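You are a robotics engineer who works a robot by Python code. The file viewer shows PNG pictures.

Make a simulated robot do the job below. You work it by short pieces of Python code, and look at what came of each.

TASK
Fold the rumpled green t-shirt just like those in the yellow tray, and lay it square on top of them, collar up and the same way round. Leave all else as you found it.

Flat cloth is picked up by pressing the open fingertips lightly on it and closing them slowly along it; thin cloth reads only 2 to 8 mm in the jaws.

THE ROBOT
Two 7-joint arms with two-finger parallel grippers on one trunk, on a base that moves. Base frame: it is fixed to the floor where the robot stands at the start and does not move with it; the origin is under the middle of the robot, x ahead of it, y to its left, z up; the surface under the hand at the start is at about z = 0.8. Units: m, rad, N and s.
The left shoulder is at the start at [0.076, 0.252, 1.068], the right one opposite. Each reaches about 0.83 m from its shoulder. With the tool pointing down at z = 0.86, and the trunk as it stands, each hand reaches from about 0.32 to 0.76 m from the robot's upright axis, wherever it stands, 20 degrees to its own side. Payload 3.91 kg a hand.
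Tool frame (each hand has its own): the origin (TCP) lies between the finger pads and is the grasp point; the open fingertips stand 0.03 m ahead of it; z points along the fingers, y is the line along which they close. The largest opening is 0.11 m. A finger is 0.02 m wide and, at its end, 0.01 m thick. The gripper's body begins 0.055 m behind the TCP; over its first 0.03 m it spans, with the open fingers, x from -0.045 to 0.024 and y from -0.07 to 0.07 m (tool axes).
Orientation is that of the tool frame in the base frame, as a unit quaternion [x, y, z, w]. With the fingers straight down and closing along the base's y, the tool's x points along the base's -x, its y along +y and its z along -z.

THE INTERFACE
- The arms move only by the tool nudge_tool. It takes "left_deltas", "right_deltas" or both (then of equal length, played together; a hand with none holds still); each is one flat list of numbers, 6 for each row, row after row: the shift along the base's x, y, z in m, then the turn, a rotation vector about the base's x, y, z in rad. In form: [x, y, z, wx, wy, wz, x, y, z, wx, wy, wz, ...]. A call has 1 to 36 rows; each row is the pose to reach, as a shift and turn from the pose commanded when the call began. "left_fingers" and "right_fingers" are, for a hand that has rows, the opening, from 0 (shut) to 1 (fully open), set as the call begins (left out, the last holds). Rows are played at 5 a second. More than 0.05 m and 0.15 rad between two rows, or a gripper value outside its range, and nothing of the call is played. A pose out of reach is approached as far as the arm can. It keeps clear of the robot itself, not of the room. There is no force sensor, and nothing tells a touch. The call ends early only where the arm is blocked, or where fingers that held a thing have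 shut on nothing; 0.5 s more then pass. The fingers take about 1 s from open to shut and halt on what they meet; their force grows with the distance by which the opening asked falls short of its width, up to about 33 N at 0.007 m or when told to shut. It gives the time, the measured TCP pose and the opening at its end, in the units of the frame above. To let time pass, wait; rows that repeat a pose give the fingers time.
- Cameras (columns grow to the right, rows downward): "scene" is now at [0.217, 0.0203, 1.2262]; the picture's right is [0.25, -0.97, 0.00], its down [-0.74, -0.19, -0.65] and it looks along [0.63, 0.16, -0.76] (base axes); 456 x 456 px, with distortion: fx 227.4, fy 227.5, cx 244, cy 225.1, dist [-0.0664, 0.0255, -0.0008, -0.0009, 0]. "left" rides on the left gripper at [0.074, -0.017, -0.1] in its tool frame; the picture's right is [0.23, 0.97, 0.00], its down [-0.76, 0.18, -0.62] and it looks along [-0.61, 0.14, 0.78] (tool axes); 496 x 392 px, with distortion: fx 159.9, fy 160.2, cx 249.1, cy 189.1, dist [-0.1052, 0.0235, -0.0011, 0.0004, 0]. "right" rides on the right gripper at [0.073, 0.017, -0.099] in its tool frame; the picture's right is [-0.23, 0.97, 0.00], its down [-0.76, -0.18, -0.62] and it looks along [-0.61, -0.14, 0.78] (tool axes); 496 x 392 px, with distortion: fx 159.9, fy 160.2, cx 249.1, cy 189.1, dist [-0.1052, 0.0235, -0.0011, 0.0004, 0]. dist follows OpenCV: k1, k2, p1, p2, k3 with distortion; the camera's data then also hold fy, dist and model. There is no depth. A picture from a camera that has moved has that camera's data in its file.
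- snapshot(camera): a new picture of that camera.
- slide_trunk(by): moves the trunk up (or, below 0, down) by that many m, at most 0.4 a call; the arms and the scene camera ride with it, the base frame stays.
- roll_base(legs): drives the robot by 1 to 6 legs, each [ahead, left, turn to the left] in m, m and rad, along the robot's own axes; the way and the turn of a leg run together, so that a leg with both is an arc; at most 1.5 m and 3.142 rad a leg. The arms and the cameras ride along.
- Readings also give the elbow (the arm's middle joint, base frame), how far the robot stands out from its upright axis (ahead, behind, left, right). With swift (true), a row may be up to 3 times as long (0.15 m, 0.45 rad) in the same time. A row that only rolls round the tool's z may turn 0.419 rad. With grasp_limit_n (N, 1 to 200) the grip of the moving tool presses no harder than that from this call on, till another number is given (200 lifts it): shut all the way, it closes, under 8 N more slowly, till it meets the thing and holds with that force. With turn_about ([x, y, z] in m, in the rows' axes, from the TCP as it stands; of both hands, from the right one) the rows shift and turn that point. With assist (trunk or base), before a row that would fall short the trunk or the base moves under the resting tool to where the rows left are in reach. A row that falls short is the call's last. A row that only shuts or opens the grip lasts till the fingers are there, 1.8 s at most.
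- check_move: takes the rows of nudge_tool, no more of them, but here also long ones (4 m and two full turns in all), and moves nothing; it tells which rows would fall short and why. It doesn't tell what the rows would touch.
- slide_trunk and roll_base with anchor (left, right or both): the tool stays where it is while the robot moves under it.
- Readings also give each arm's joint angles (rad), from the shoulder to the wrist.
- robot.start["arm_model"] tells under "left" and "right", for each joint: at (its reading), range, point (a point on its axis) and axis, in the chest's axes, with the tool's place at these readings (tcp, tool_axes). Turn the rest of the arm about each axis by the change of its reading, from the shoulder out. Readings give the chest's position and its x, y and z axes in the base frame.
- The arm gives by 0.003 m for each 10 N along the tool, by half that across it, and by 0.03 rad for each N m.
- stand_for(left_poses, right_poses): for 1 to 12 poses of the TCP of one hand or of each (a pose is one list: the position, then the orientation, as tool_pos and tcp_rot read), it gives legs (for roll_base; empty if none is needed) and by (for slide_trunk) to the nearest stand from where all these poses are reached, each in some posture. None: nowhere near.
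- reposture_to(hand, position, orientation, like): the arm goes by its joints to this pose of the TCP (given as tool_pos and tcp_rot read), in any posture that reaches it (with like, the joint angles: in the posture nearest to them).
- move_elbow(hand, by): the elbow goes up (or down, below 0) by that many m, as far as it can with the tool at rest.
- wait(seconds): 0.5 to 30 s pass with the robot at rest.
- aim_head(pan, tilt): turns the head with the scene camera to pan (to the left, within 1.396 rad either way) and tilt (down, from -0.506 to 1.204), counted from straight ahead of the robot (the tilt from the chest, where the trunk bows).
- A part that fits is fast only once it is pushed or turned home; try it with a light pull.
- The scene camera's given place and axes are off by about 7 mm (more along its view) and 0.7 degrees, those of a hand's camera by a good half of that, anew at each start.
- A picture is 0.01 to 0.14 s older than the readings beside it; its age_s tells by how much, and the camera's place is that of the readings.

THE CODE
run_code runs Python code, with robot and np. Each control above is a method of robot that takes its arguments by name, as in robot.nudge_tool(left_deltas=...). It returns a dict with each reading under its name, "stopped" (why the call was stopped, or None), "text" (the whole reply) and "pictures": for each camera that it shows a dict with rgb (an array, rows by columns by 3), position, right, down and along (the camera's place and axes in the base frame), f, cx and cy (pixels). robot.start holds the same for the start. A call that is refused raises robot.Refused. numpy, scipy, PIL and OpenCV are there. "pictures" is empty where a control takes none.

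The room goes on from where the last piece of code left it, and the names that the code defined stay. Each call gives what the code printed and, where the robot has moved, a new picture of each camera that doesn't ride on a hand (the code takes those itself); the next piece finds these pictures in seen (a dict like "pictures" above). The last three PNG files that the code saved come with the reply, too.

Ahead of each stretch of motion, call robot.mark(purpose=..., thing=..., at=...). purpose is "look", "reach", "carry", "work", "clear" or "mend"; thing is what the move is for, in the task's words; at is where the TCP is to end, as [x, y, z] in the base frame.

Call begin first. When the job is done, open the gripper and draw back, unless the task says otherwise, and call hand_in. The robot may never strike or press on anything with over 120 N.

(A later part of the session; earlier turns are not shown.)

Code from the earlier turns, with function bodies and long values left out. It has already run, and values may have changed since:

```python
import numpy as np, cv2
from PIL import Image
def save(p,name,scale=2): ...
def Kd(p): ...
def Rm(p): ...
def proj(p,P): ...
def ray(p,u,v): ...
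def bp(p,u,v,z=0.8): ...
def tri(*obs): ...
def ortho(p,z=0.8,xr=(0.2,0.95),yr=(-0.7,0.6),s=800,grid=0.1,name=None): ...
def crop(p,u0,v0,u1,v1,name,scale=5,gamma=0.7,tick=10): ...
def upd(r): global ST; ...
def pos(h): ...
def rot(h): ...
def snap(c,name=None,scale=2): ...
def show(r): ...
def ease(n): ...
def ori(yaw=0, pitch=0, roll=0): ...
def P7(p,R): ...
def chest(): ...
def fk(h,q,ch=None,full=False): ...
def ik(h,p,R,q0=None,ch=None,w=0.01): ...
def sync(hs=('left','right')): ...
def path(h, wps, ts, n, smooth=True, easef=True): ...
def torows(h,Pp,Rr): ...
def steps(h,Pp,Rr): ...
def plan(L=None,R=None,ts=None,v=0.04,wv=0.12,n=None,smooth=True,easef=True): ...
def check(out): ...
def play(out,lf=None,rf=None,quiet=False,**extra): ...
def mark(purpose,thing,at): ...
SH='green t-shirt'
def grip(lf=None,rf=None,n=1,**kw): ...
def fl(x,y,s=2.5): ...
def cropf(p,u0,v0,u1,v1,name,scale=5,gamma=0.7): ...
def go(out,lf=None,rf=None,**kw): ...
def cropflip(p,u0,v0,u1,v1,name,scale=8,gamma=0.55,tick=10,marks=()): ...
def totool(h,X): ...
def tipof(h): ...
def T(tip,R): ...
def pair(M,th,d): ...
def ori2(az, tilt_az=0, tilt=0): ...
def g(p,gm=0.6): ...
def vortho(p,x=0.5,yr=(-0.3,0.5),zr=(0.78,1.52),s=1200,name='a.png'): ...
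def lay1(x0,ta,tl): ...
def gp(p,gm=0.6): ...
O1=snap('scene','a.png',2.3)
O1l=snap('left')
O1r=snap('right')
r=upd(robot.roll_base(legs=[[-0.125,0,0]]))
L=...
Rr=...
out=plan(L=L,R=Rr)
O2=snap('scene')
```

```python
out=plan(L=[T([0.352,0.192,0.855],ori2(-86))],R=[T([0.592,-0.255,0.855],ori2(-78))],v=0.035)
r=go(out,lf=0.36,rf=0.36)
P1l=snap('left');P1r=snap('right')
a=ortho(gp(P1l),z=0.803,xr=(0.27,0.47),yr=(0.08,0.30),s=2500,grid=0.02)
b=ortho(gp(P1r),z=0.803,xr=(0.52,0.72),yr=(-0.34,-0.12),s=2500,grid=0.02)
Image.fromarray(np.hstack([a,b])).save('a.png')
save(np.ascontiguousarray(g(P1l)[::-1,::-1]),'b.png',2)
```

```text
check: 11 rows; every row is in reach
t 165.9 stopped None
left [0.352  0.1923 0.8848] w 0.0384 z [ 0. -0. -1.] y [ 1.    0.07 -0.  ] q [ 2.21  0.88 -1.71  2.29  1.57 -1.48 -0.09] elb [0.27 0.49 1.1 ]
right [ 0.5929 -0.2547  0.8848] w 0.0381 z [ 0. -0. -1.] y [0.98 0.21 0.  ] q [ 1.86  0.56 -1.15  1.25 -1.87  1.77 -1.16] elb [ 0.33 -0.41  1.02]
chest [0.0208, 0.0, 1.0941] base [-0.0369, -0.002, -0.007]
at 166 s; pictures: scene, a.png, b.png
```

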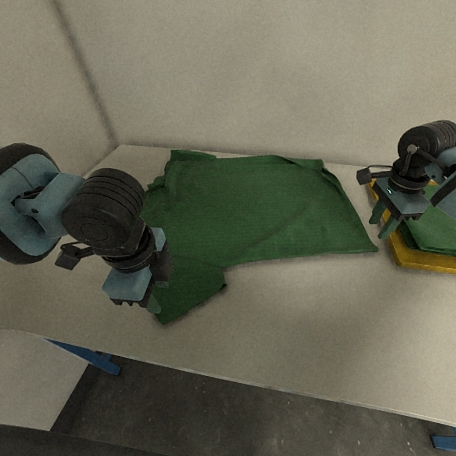

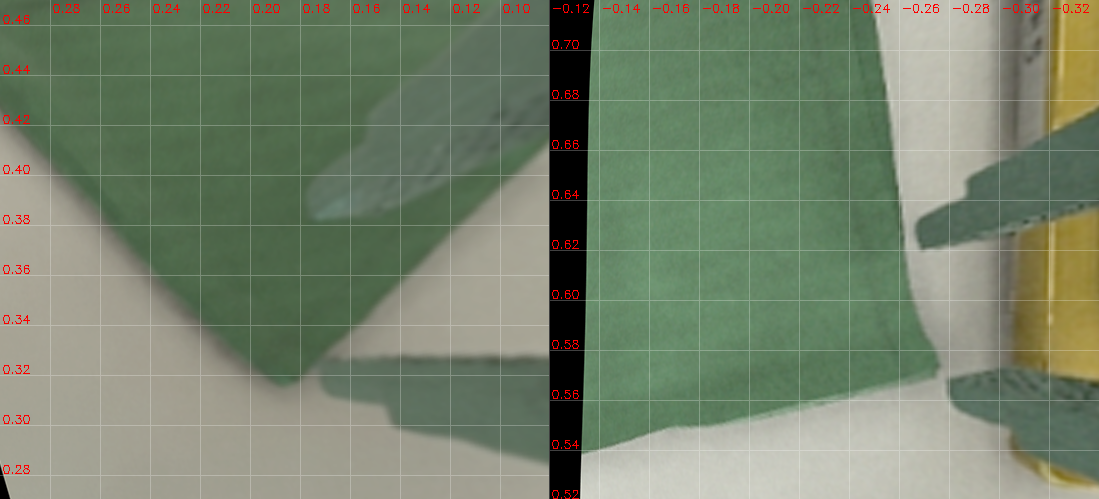

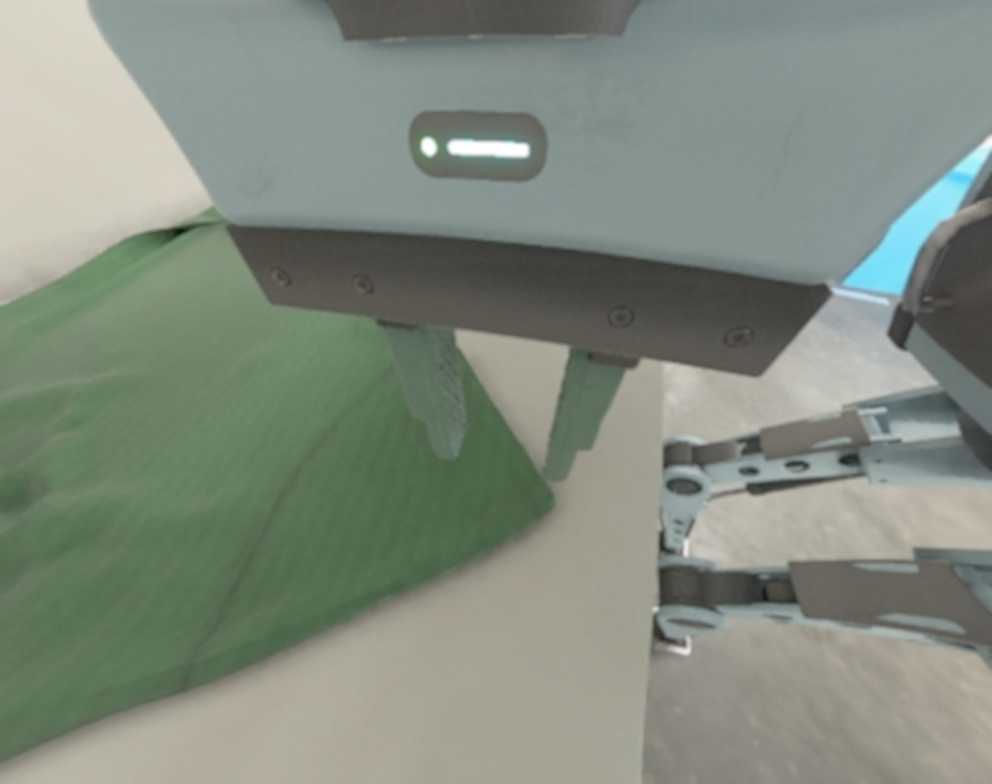

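```python
o,D=ray(P1l,*fl(893,335,2)); print('torso front',[(o+D*(y-o[1])/D[1]).round(3) for y in (0.12,0.05,0,-0.05)])
out=plan(L=[T([0.350,0.187,0.799],ori2(-86))],R=[T([0.596,-0.248,0.799],ori2(-78))],v=0.02)
r=go(out)
r=grip(lf=0,rf=0,n=5,grasp_limit_n=7)
P2l=snap('left');P2r=snap('right')
cropflip(P2l,150,90,350,225,'a.png',scale=4,gamma=0.6);cropflip(P2r,150,90,350,225,'b.png',scale=4,gamma=0.6)
```

```text
torso front [array([0.194, 0.12 , 0.91 ]), array([0.129, 0.05 , 0.874]), array([0.082, 0.   , 0.848]), array([ 0.035, -0.05 ,  0.822])]
check: 3 rows; every row is in reach
t 166.9 stopped None
left [0.3497 0.1873 0.8313] w 0.0384 z [ 0. -0. -1.] y [1.   0.07 0.  ] q [ 2.09  0.86 -1.77  2.27  1.42 -1.41 -0.07] elb [0.28 0.48 1.07]
right [ 0.5969 -0.2484  0.8349] w 0.038 z [ 0.01 -0.   -1.  ] y [0.98 0.2  0.01] q [ 1.8   0.53 -1.18  1.2  -1.91  1.67 -1.18] elb [ 0.33 -0.4   1.  ]
chest [0.0192, -0.0002, 1.0942] base [-0.0369, -0.002, -0.007]
t 170.5 widths 0.0032 0.0031 None
at 171 s; pictures: scene, a.png, b.png
```

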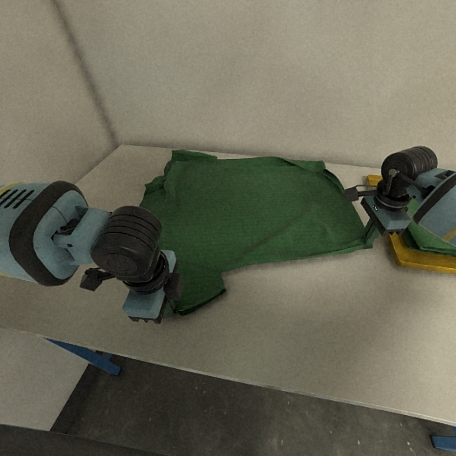

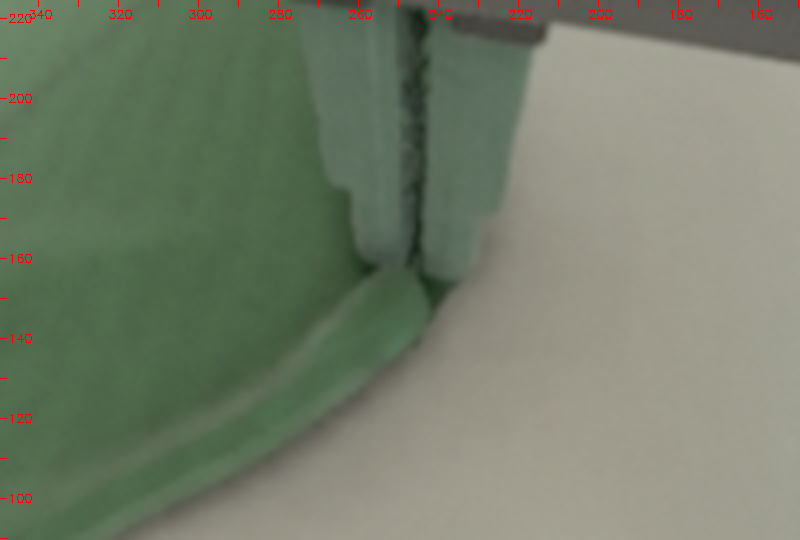

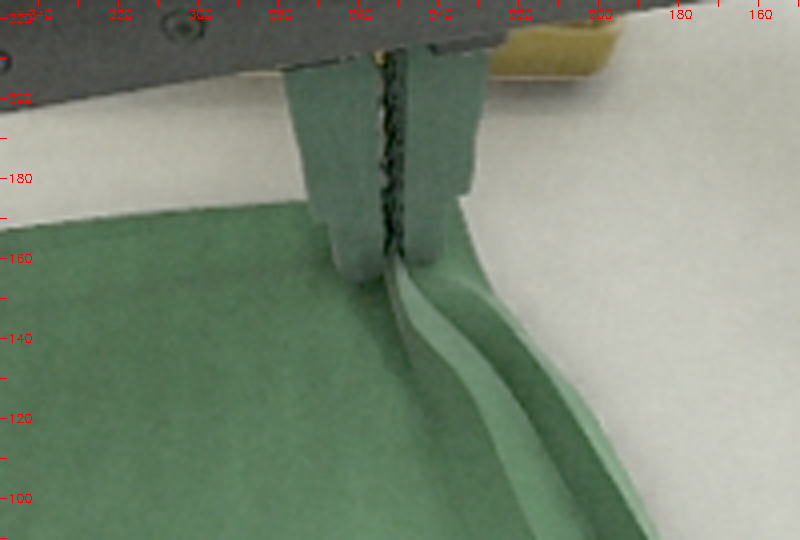

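```python
L=[T([0.343,0.19,0.835],ori2(-86)),T([0.305,0.215,0.92],ori2(-90,-60,6)),T([0.285,0.235,1.0],ori2(-92,-60,14))]
Rr=[T([0.575,-0.253,0.83],ori2(-79)),T([0.43,-0.264,0.86],ori2(-85)),T([0.305,-0.252,0.885],ori2(-90))]
out=plan(L=L,R=Rr,v=0.02)
print([round(float(np.linalg.norm((out['left'][0][i]+out['left'][1][i].apply([0,0,.03]))-(out['right'][0][i]+out['right'][1][i].apply([0,0,.03])))),3) for i in range(len(out['left'][0]))])
mark('work',SH+': fold the near side in',out['left'][0][-1])
r=go(out,lf=0,rf=0,grasp_limit_n=15)
P3=snap('scene','a.png',2.3);ortho(gp(P3),z=0.803,xr=(0.2,1.0),yr=(-0.35,0.55),s=1200,name='b.png',grid=0.05)
P3l=snap('left');P3r=snap('right')
Image.fromarray(np.hstack([g(P3l)[::-1,::-1],g(P3r)[::-1,::-1]])).save('c.png')
```

```text
[0.5, 0.5, 0.5, 0.5, 0.499, 0.498, 0.498, 0.498, 0.498, 0.498, 0.499, 0.499, 0.499, 0.499, 0.499, 0.499, 0.5, 0.5, 0.501]
check: 19 rows; left hand would fall short: row 14, 15, 16 (row 14: joint 4 at its end (1 is at the shoulder); short by 0.007 m and 0.017 rad; another posture of the arm reaches the last pose; with assist the robot looks for a place from which the rows are in reach)
NOT PLAYED
at 171 s; pictures: scene, a.png, b.png, c.png
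```

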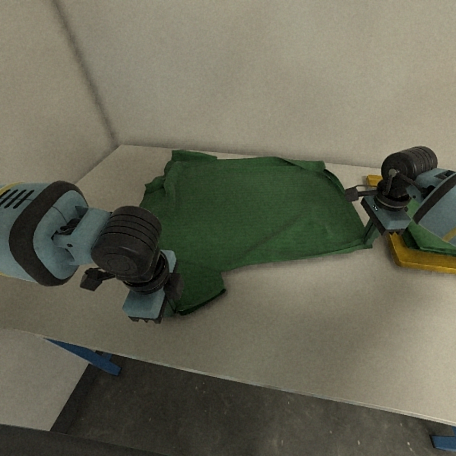

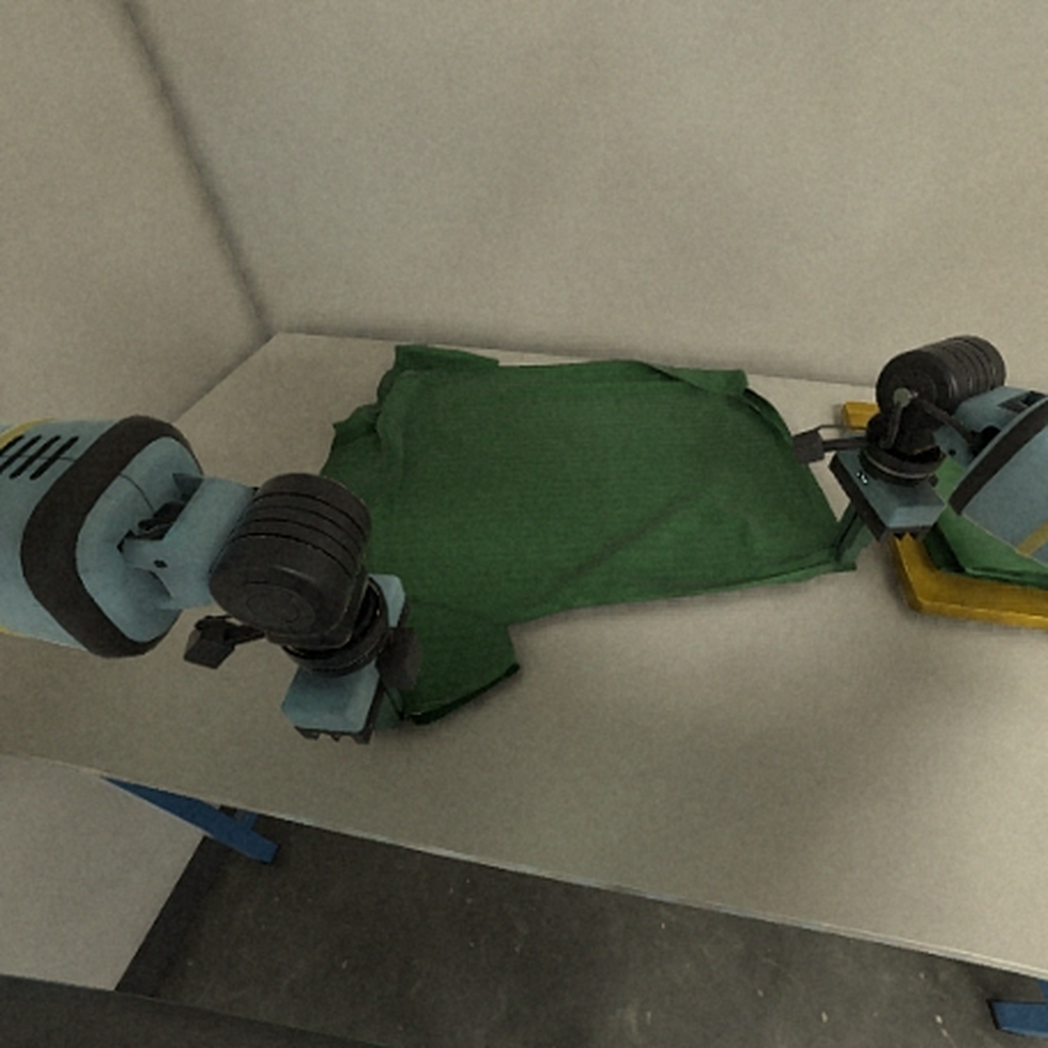

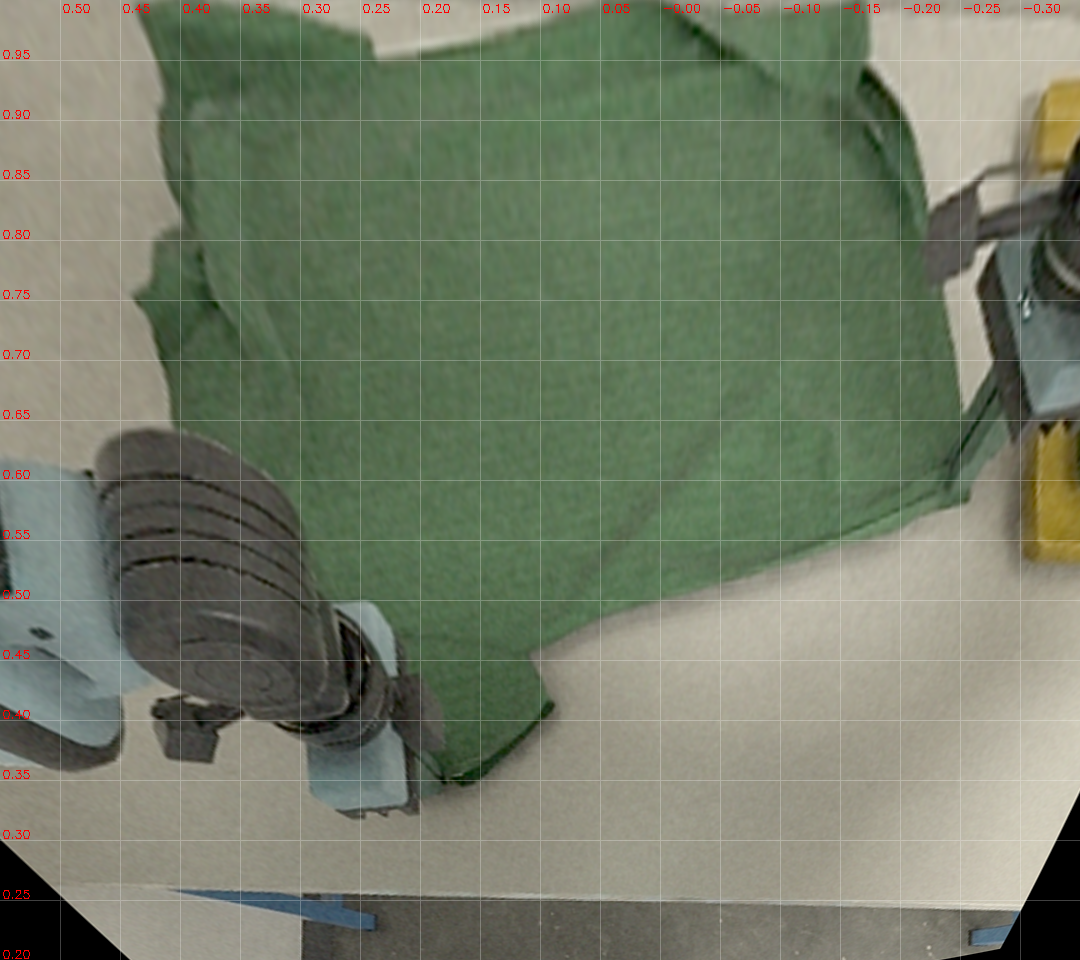

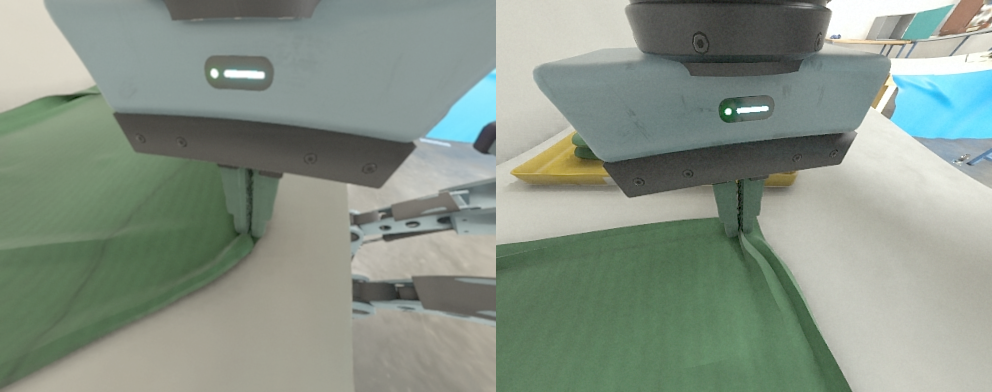

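```python
L=[T([0.343,0.19,0.835],ori2(-86,-110,3)),T([0.308,0.215,0.92],ori2(-90,-110,14)),T([0.29,0.235,1.005],ori2(-92,-105,22))]
out=plan(L=L,R=Rr,v=0.02)
r=go(out,lf=0,rf=0,grasp_limit_n=15)
if r:
    P3=snap('scene','a.png',2.3);ortho(gp(P3),z=0.803,xr=(0.2,1.0),yr=(-0.35,0.55),s=1200,name='b.png',grid=0.05)
    P3l=snap('left');P3r=snap('right')
    Image.fromarray(np.hstack([g(P3l)[::-1,::-1],g(P3r)[::-1,::-1]])).save('c.png')
```

```text
check: 19 rows; every row is in reach
t 174.7 stopped None
left [0.2928 0.2463 1.0321] w 0.0024 z [-0.1  -0.36 -0.93] y [ 1.   -0.05 -0.08] q [ 2.35  1.3  -1.37  2.34  2.18 -1.54 -0.48] elb [0.15 0.56 1.12]
right [ 0.3055 -0.2525  0.9147] w 0.0026 z [ 0. -0. -1.] y [ 1.  0. -0.] q [ 1.72  1.09 -1.06  2.47 -1.56  1.81 -0.24] elb [ 0.21 -0.53  1.03]
chest [0.0205, -0.0, 1.0961] base [-0.0369, -0.002, -0.007]
at 175 s; pictures: scene, a.png, b.png, c.png
```

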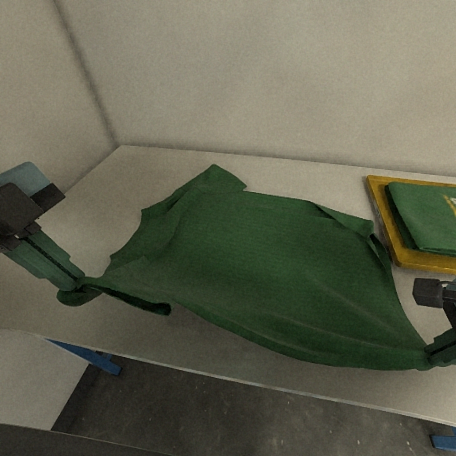

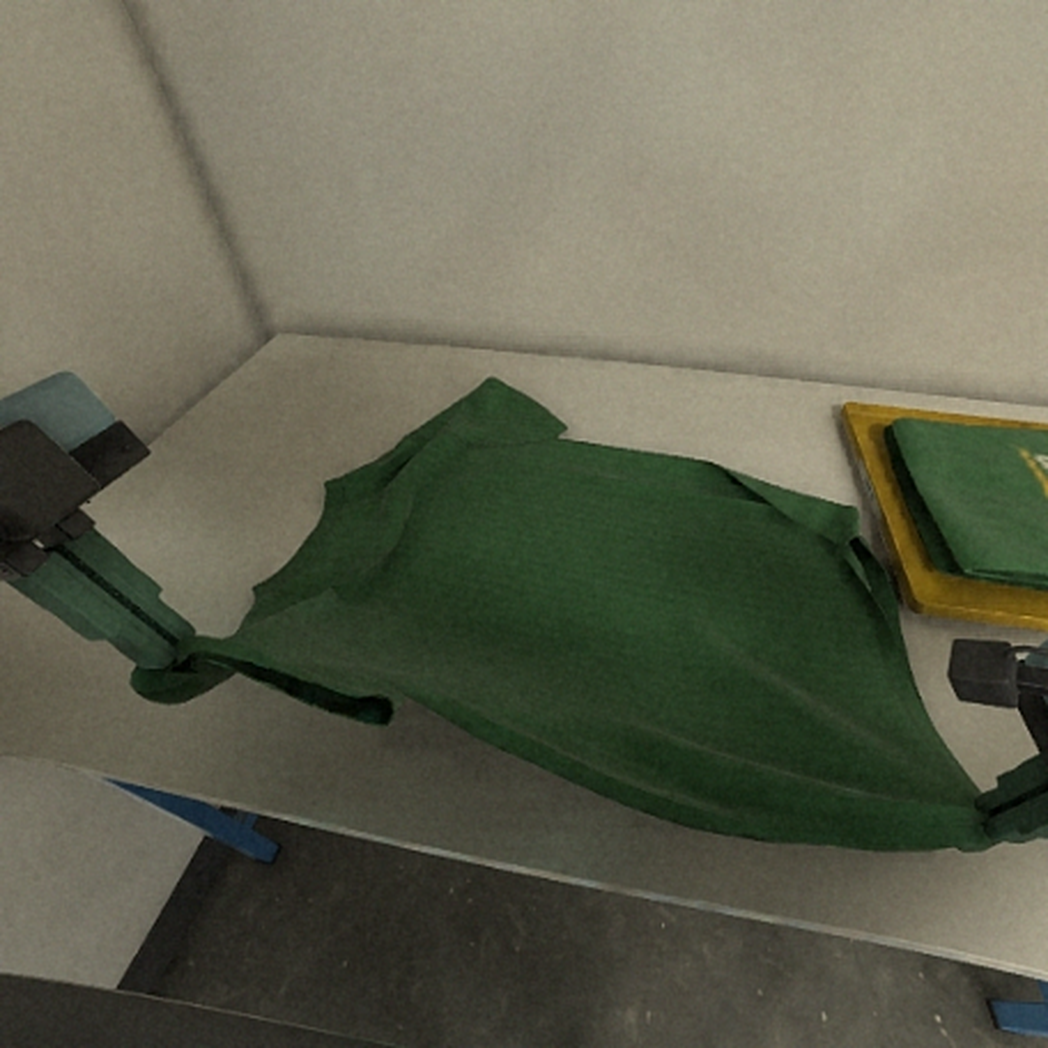

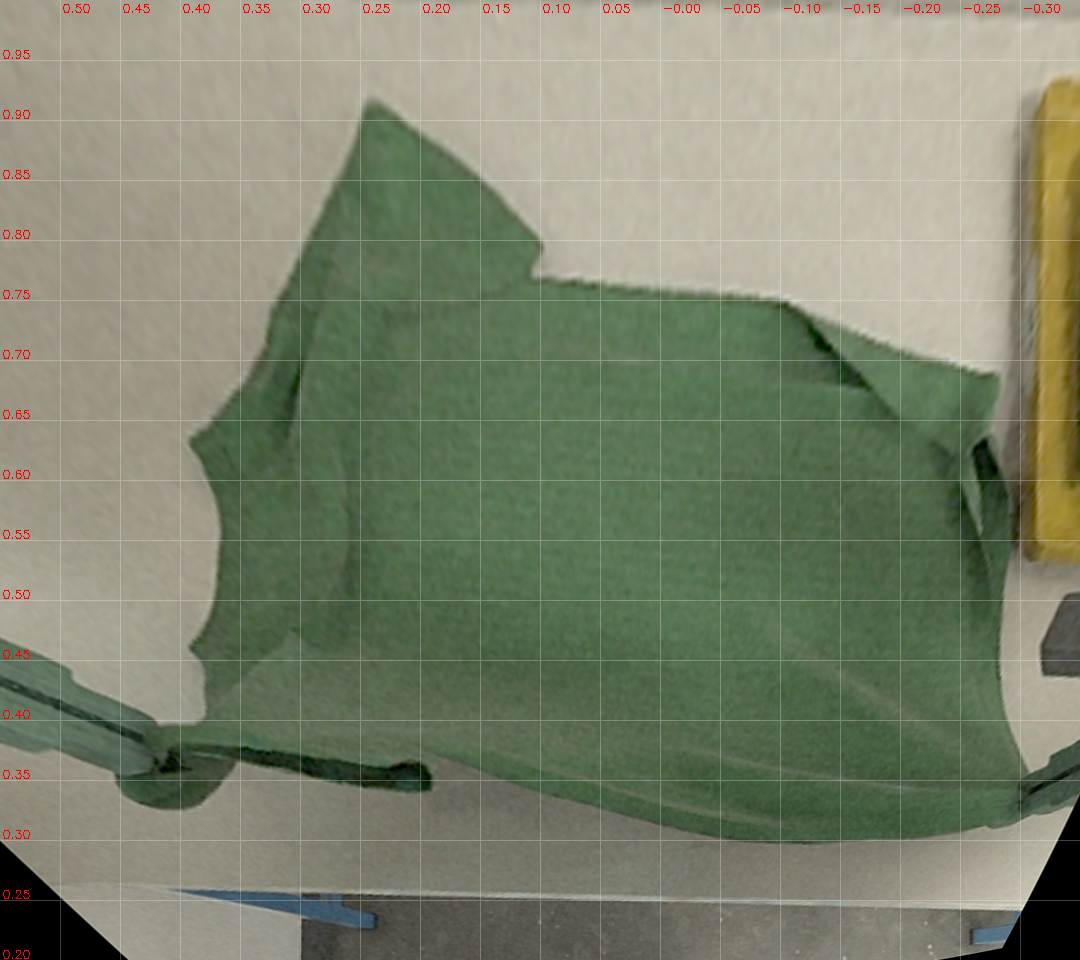

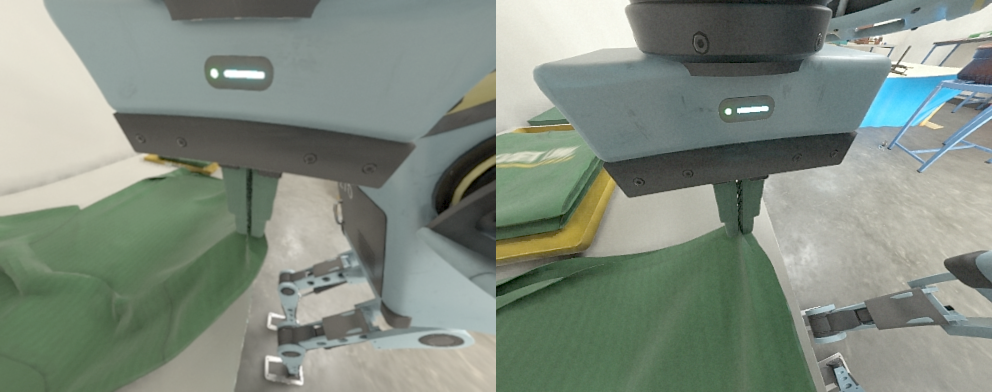

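```python
r=upd(robot.roll_base(legs=[[-0.06,0,0.065]])); show(r); sync()
P4=snap('scene','a.png',2.3);ortho(gp(P4),z=0.803,xr=(0.15,0.95),yr=(-0.35,0.55),s=1200,name='b.png',grid=0.05)
P4l=snap('left');P4r=snap('right')
save(np.ascontiguousarray(g(P4l)[::-1,::-1]),'c.png',2)
print(tipof('left'),tipof('right'))
```

```text
t 176.6 stopped None
left [0.2166 0.2643 1.0319] w 0.0024 z [-0.07 -0.36 -0.93] y [ 1.    0.01 -0.08] q [ 2.35  1.29 -1.37  2.34  2.18 -1.54 -0.48] elb [0.06 0.57 1.12]
right [ 0.2613 -0.2322  0.9144] w 0.0026 z [-0.  0. -1.] y [ 1.    0.06 -0.  ] q [ 1.72  1.09 -1.06  2.47 -1.56  1.8  -0.24] elb [ 0.18 -0.52  1.03]
chest [-0.0395, 0.0015, 1.0961] base [-0.0972, -0.0034, 0.064]
[0.21435902 0.2534004  1.00404005] [ 0.26116904 -0.23207659  0.88440054]
at 177 s; pictures: scene, a.png, b.png, c.png
```

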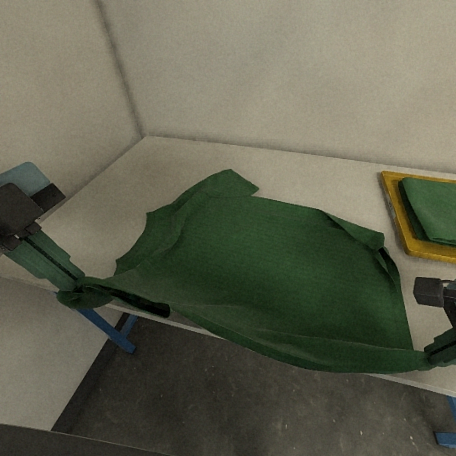

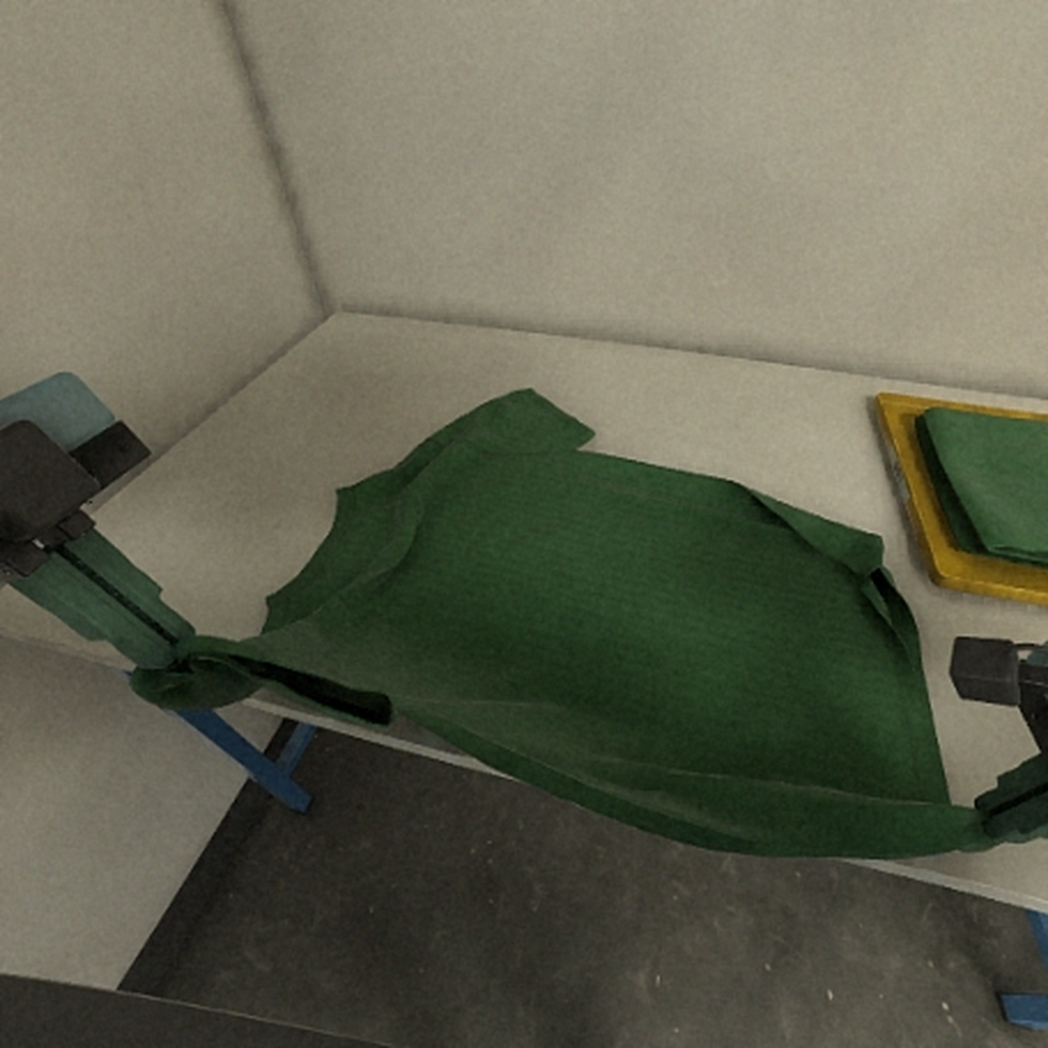

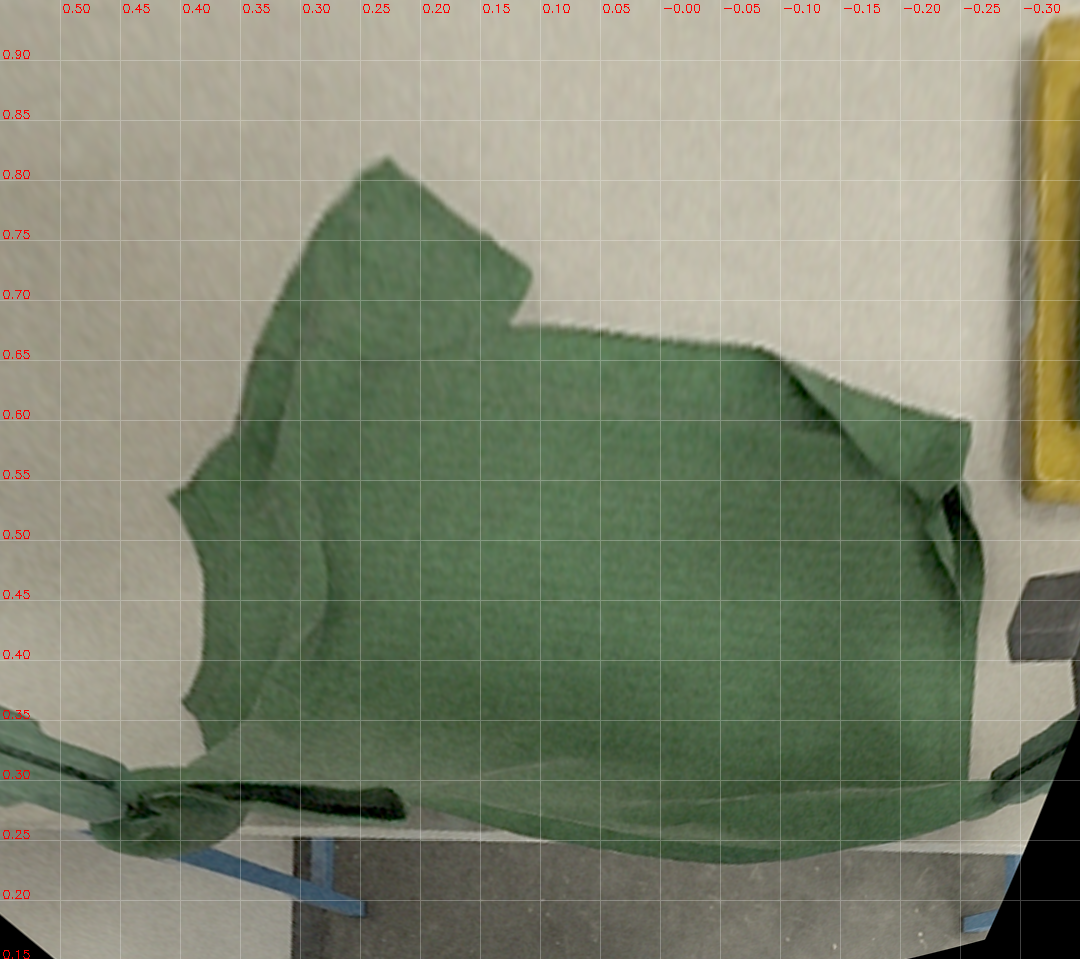

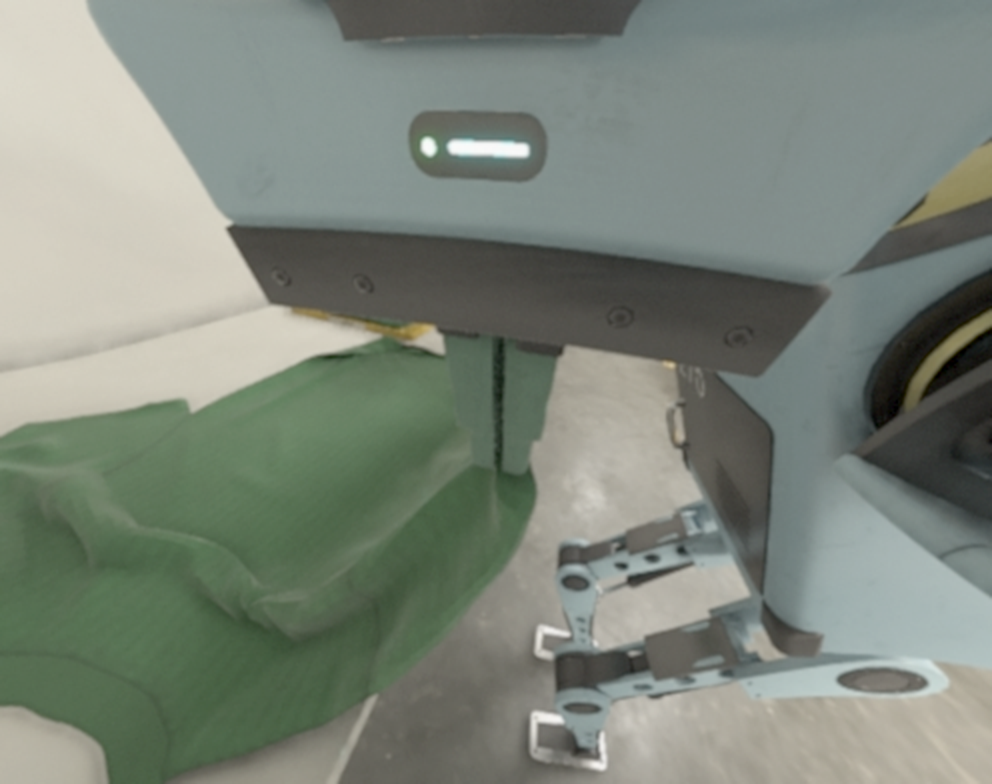

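```python
L=[T([0.29,0.25,0.998],ori2(-90,-105,18)),T([0.38,0.246,0.958],ori2(-90,-130,12)),T([0.447,0.242,0.885],ori2(-90,-170,16)),T([0.468,0.241,0.838],ori2(-90,180,22))]
Rr=[T([0.288,-0.236,0.886],ori2(-90,180,4)),T([0.322,-0.240,0.872],ori2(-90,180,12)),T([0.347,-0.243,0.848],ori2(-90,180,20)),T([0.357,-0.244,0.831],ori2(-90,180,25))]
out=plan(L=L,R=Rr,v=0.018)
mark('work',SH+': fold the near side in',out['left'][0][-1])
r=go(out)
if r:
    Q1=snap('scene','a.png',2.3);ortho(gp(Q1),z=0.805,xr=(0.15,0.95),yr=(-0.35,0.55),s=1200,name='b.png',grid=0.05)
    Q1l=snap('left');Q1r=snap('right')
    Image.fromarray(np.hstack([g(Q1l)[::-1,::-1],g(Q1r)[::-1,::-1]])).save('c.png')
```

```text
check: 21 rows; every row is in reach
t 181.7 stopped None
left [0.4784 0.2408 0.8656] w 0.0023 z [-0.37  0.   -0.93] y [ 0.93  0.   -0.37] q [ 2.07  0.39 -1.66  1.    1.79 -1.8  -1.01] elb [0.27 0.37 1.07]
right [ 0.3686 -0.2442  0.8584] w 0.0025 z [-0.42 -0.   -0.91] y [ 0.91  0.   -0.42] q [ 1.89  0.87 -1.44  1.74 -1.36  1.81 -0.61] elb [ 0.24 -0.47  1.04]
chest [-0.0402, 0.0016, 1.0968] base [-0.0974, -0.0034, 0.064]
at 182 s; pictures: scene, a.png, b.png, c.png
```

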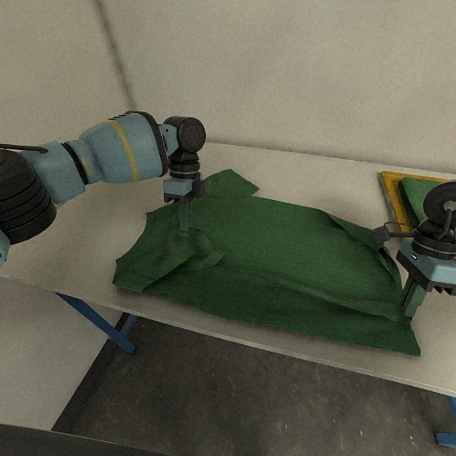

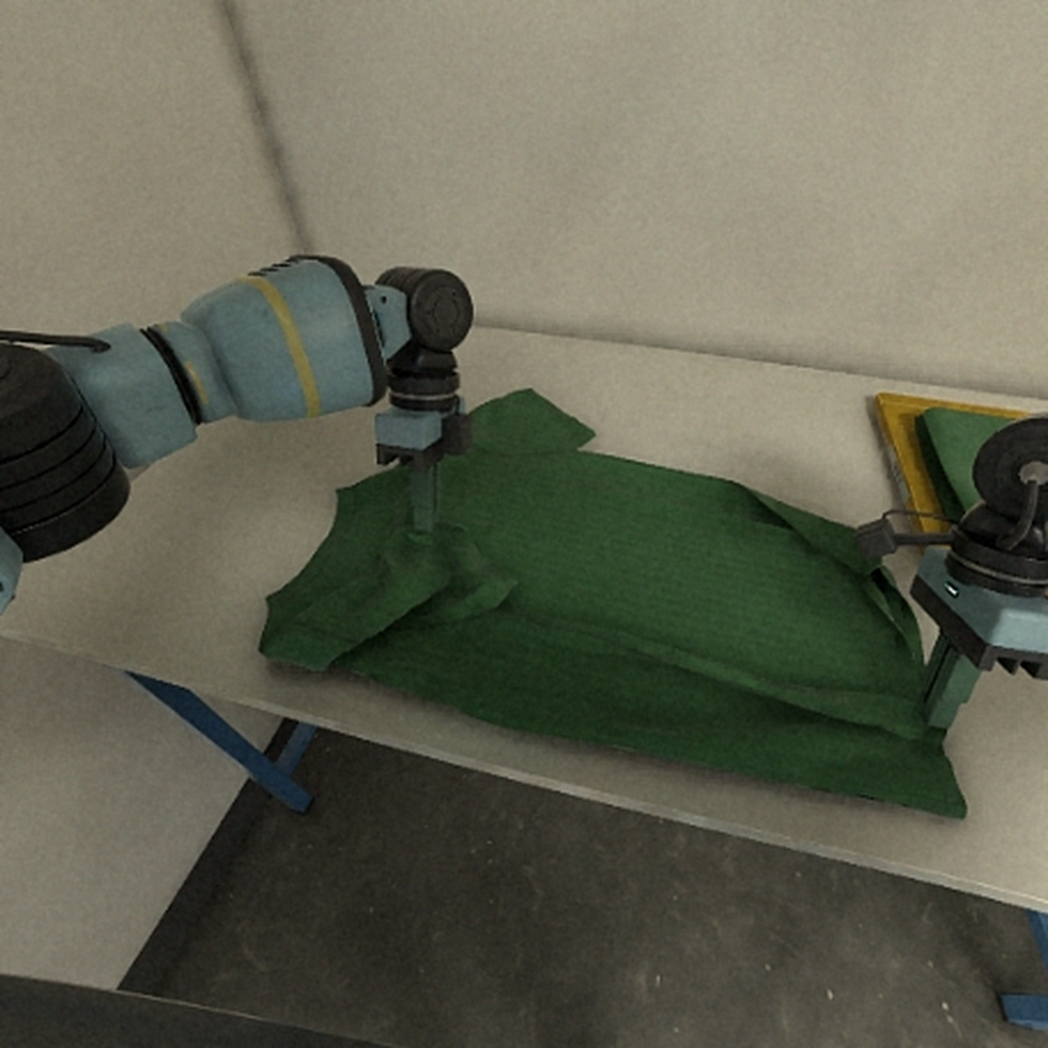

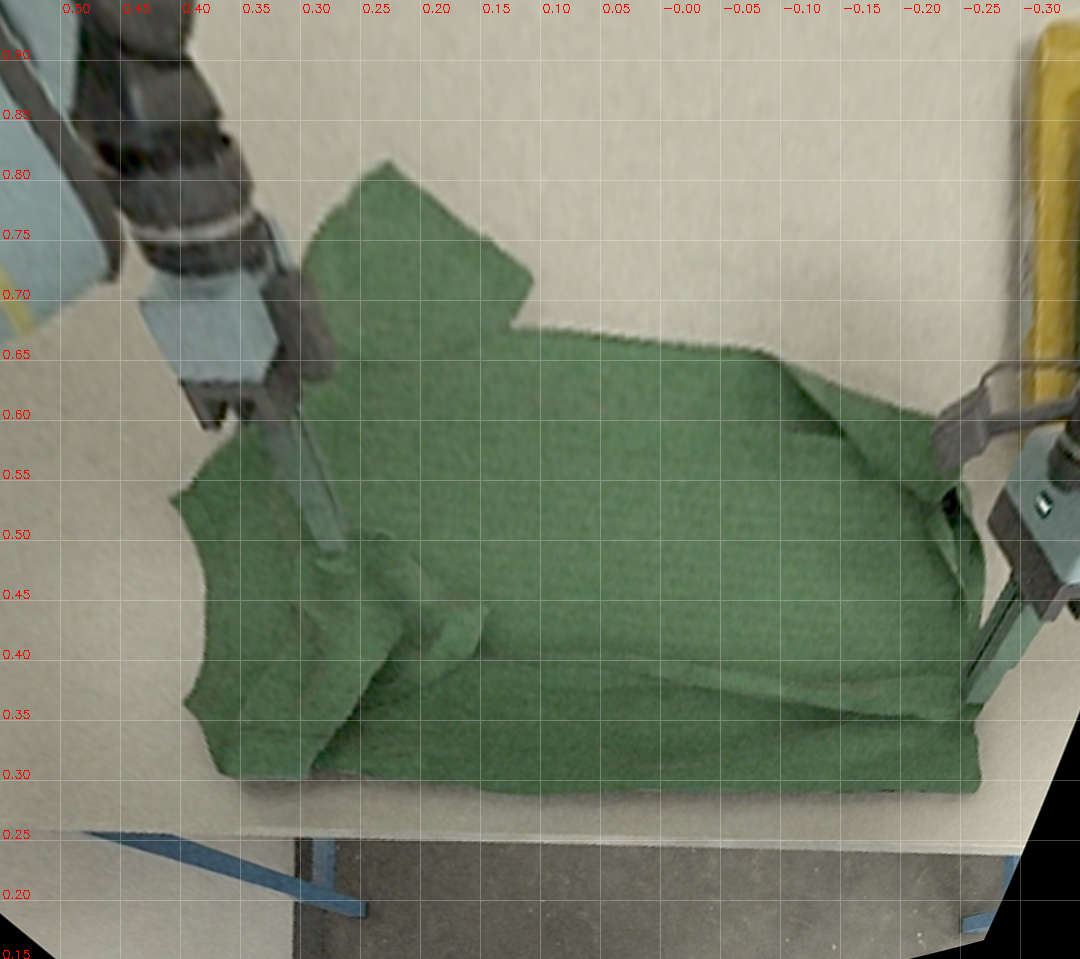

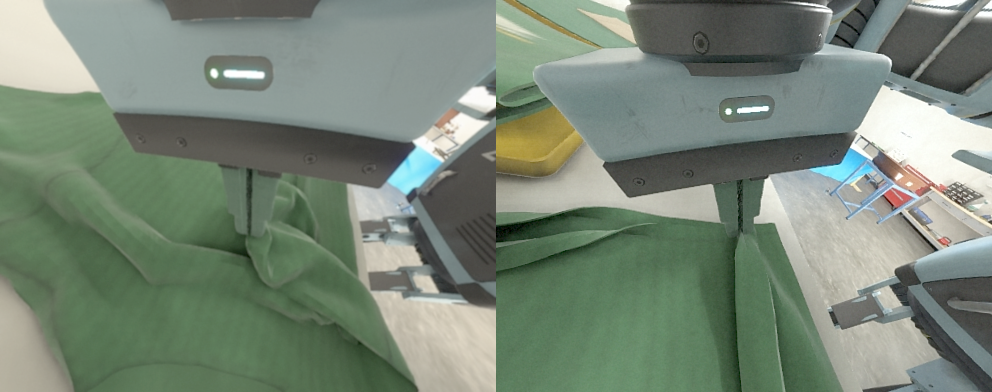

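```python
out=plan(L=[T([0.503,0.238,0.832],ori2(-90,180,18))],R=[T([0.359,-0.244,0.824],ori2(-90,180,25))],v=0.01)
r=go(out)
if r:
    Q2=snap('scene');ortho(gp(Q2),z=0.805,xr=(0.2,0.85),yr=(-0.35,0.5),s=1300,name='b.png',grid=0.05)
    Q2l=snap('left');save(np.ascontiguousarray(g(Q2l)[::-1,::-1]),'c.png',2)
```

```text
check: 4 rows; every row is in reach
t 183.1 stopped None
left [0.5113 0.2383 0.8606] w 0.0023 z [-0.31  0.   -0.95] y [ 0.95  0.   -0.31] q [ 2.06  0.3  -1.65  0.83  1.74 -1.76 -1.11] elb [0.28 0.35 1.07]
right [ 0.3704 -0.244   0.8519] w 0.0025 z [-0.42 -0.   -0.91] y [ 0.91  0.   -0.42] q [ 1.88  0.87 -1.44  1.73 -1.38  1.8  -0.62] elb [ 0.24 -0.47  1.04]
chest [-0.0404, 0.0016, 1.0968] base [-0.0974, -0.0034, 0.064]
at 183 s; pictures: scene, b.png, c.png
```

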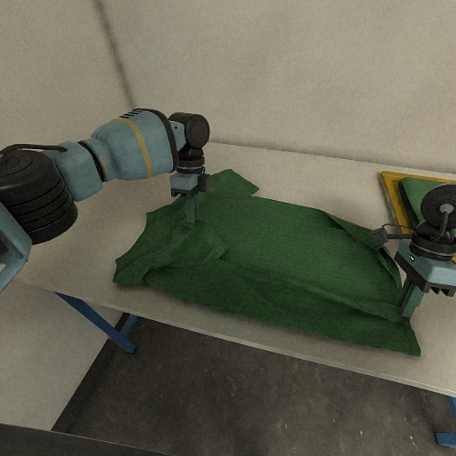

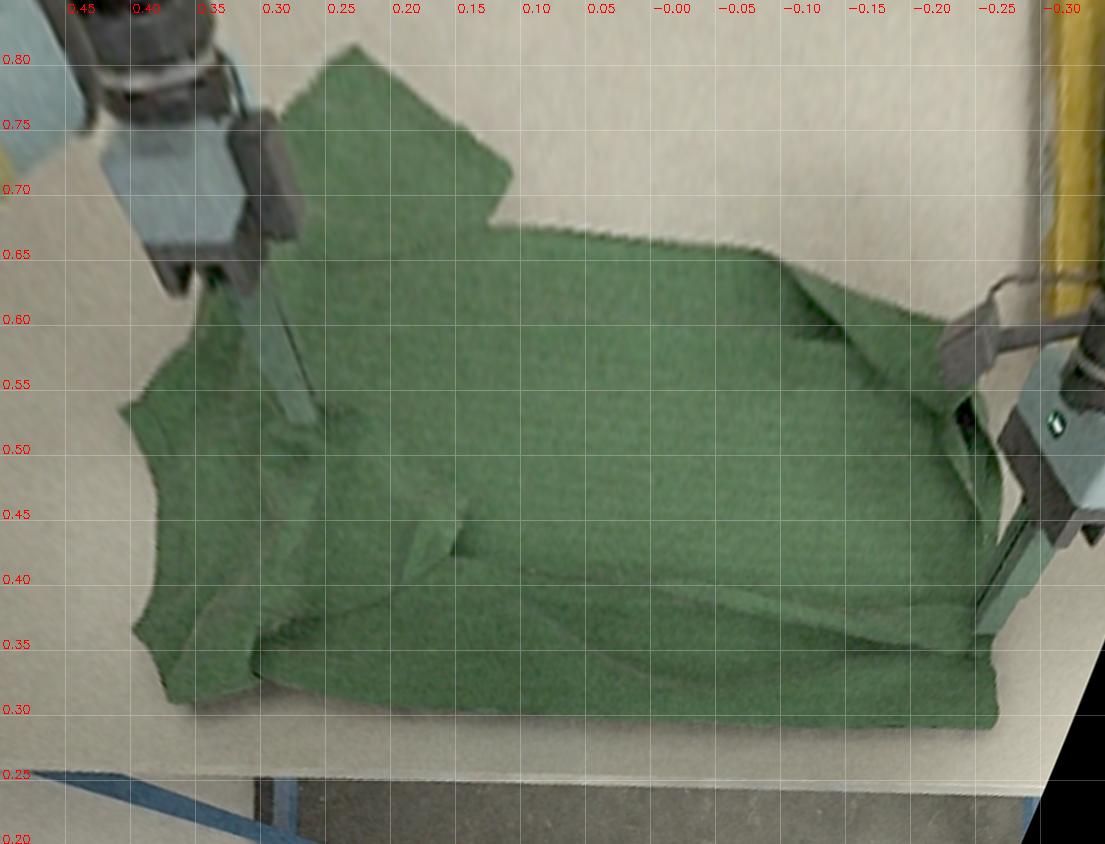

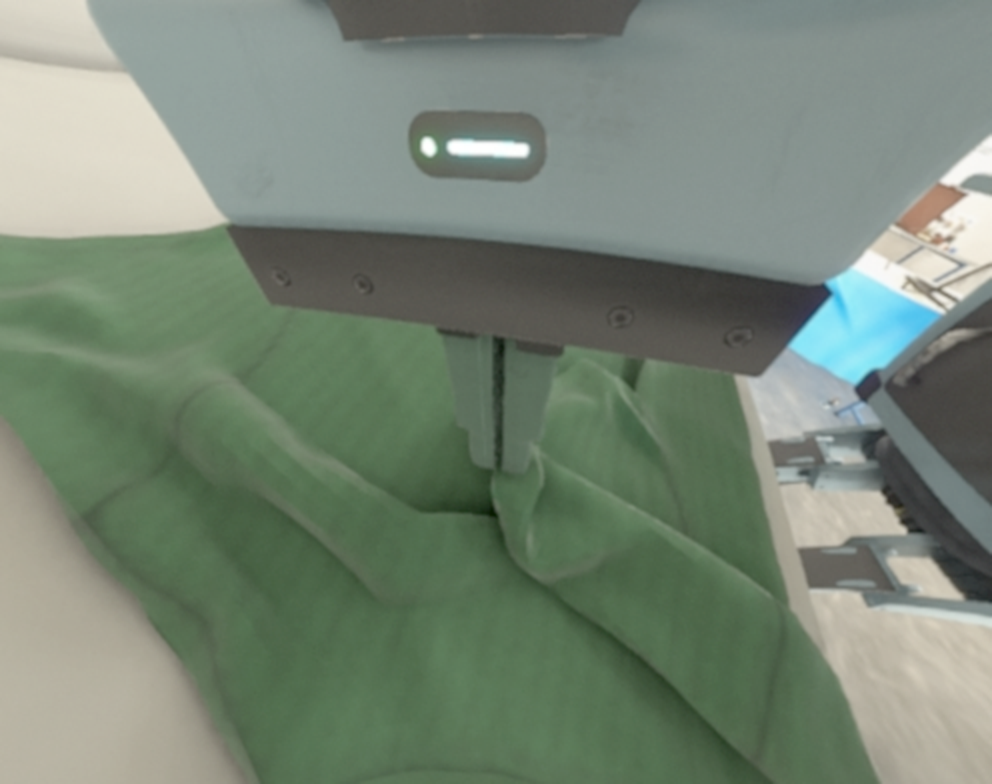

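```python
mark('clear',SH,[0.55,0.36,1.0])
r=grip(lf=0.33,rf=0.33,n=3)
out=plan(L=[T([0.515,0.24,0.88],ori2(-90,180,15)),T([0.52,0.38,0.99],ori2(-86,0,6))],R=[T([0.378,-0.244,0.87],ori2(-90,180,20)),T([0.42,-0.27,0.99],ori2(-86,0,3))],v=0.035)
r=go(out)
R0=snap('scene');ortho(gp(R0),z=0.805,xr=(0.2,0.85),yr=(-0.35,0.5),s=1300,name='a.png',grid=0.05)
mark('reach',SH+': far sleeve and far hem corner',[0.79,0.235,0.83])
r=upd(robot.roll_base(legs=[[0.175,-0.003,-0.064]])); show(r); sync()
R1=snap('scene');ortho(gp(R1),z=0.805,xr=(0.2,0.85),yr=(-0.35,0.5),s=1300,name='b.png',grid=0.05)
R1l=snap('left');R1r=snap('right')
save(np.ascontiguousarray(g(R1r)[::-1,::-1]),'c.png',2)
```

```text
t 184.4 widths 0.0363 0.0365 None
check: 8 rows; every row is in reach
t 186.5 stopped None
left [0.5159 0.3804 1.0204] w 0.0363 z [ 0.11 -0.   -0.99] y [0.99 0.07 0.11] q [ 2.36  0.74 -1.62  1.2   1.66 -1.65 -1.1 ] elb [0.21 0.47 1.15]
right [ 0.4175 -0.2704  1.0202] w 0.0365 z [ 0.05  0.   -1.  ] y [1.   0.07 0.05] q [ 2.22  0.98 -1.34  1.85 -1.46  1.83 -0.69] elb [ 0.22 -0.5   1.12]
chest [-0.0403, 0.0013, 1.0963] base [-0.0974, -0.0034, 0.064]
t 188.3 stopped None
left [0.7141 0.3415 1.0193] w 0.0363 z [ 0.1  -0.01 -0.99] y [0.99 0.01 0.1 ] q [ 2.36  0.74 -1.62  1.19  1.66 -1.65 -1.1 ] elb [0.41 0.45 1.15]
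right [ 0.5737 -0.3011  1.0196] w 0.0365 z [ 0.05 -0.   -1.  ] y [1.   0.01 0.05] q [ 2.22  0.98 -1.34  1.85 -1.46  1.83 -0.69] elb [ 0.36 -0.51  1.12]
chest [0.1347, -0.0001, 1.096] base [0.0763, -0.0026, -0.001]
at 188 s; pictures: scene, a.png, b.png, c.png
```

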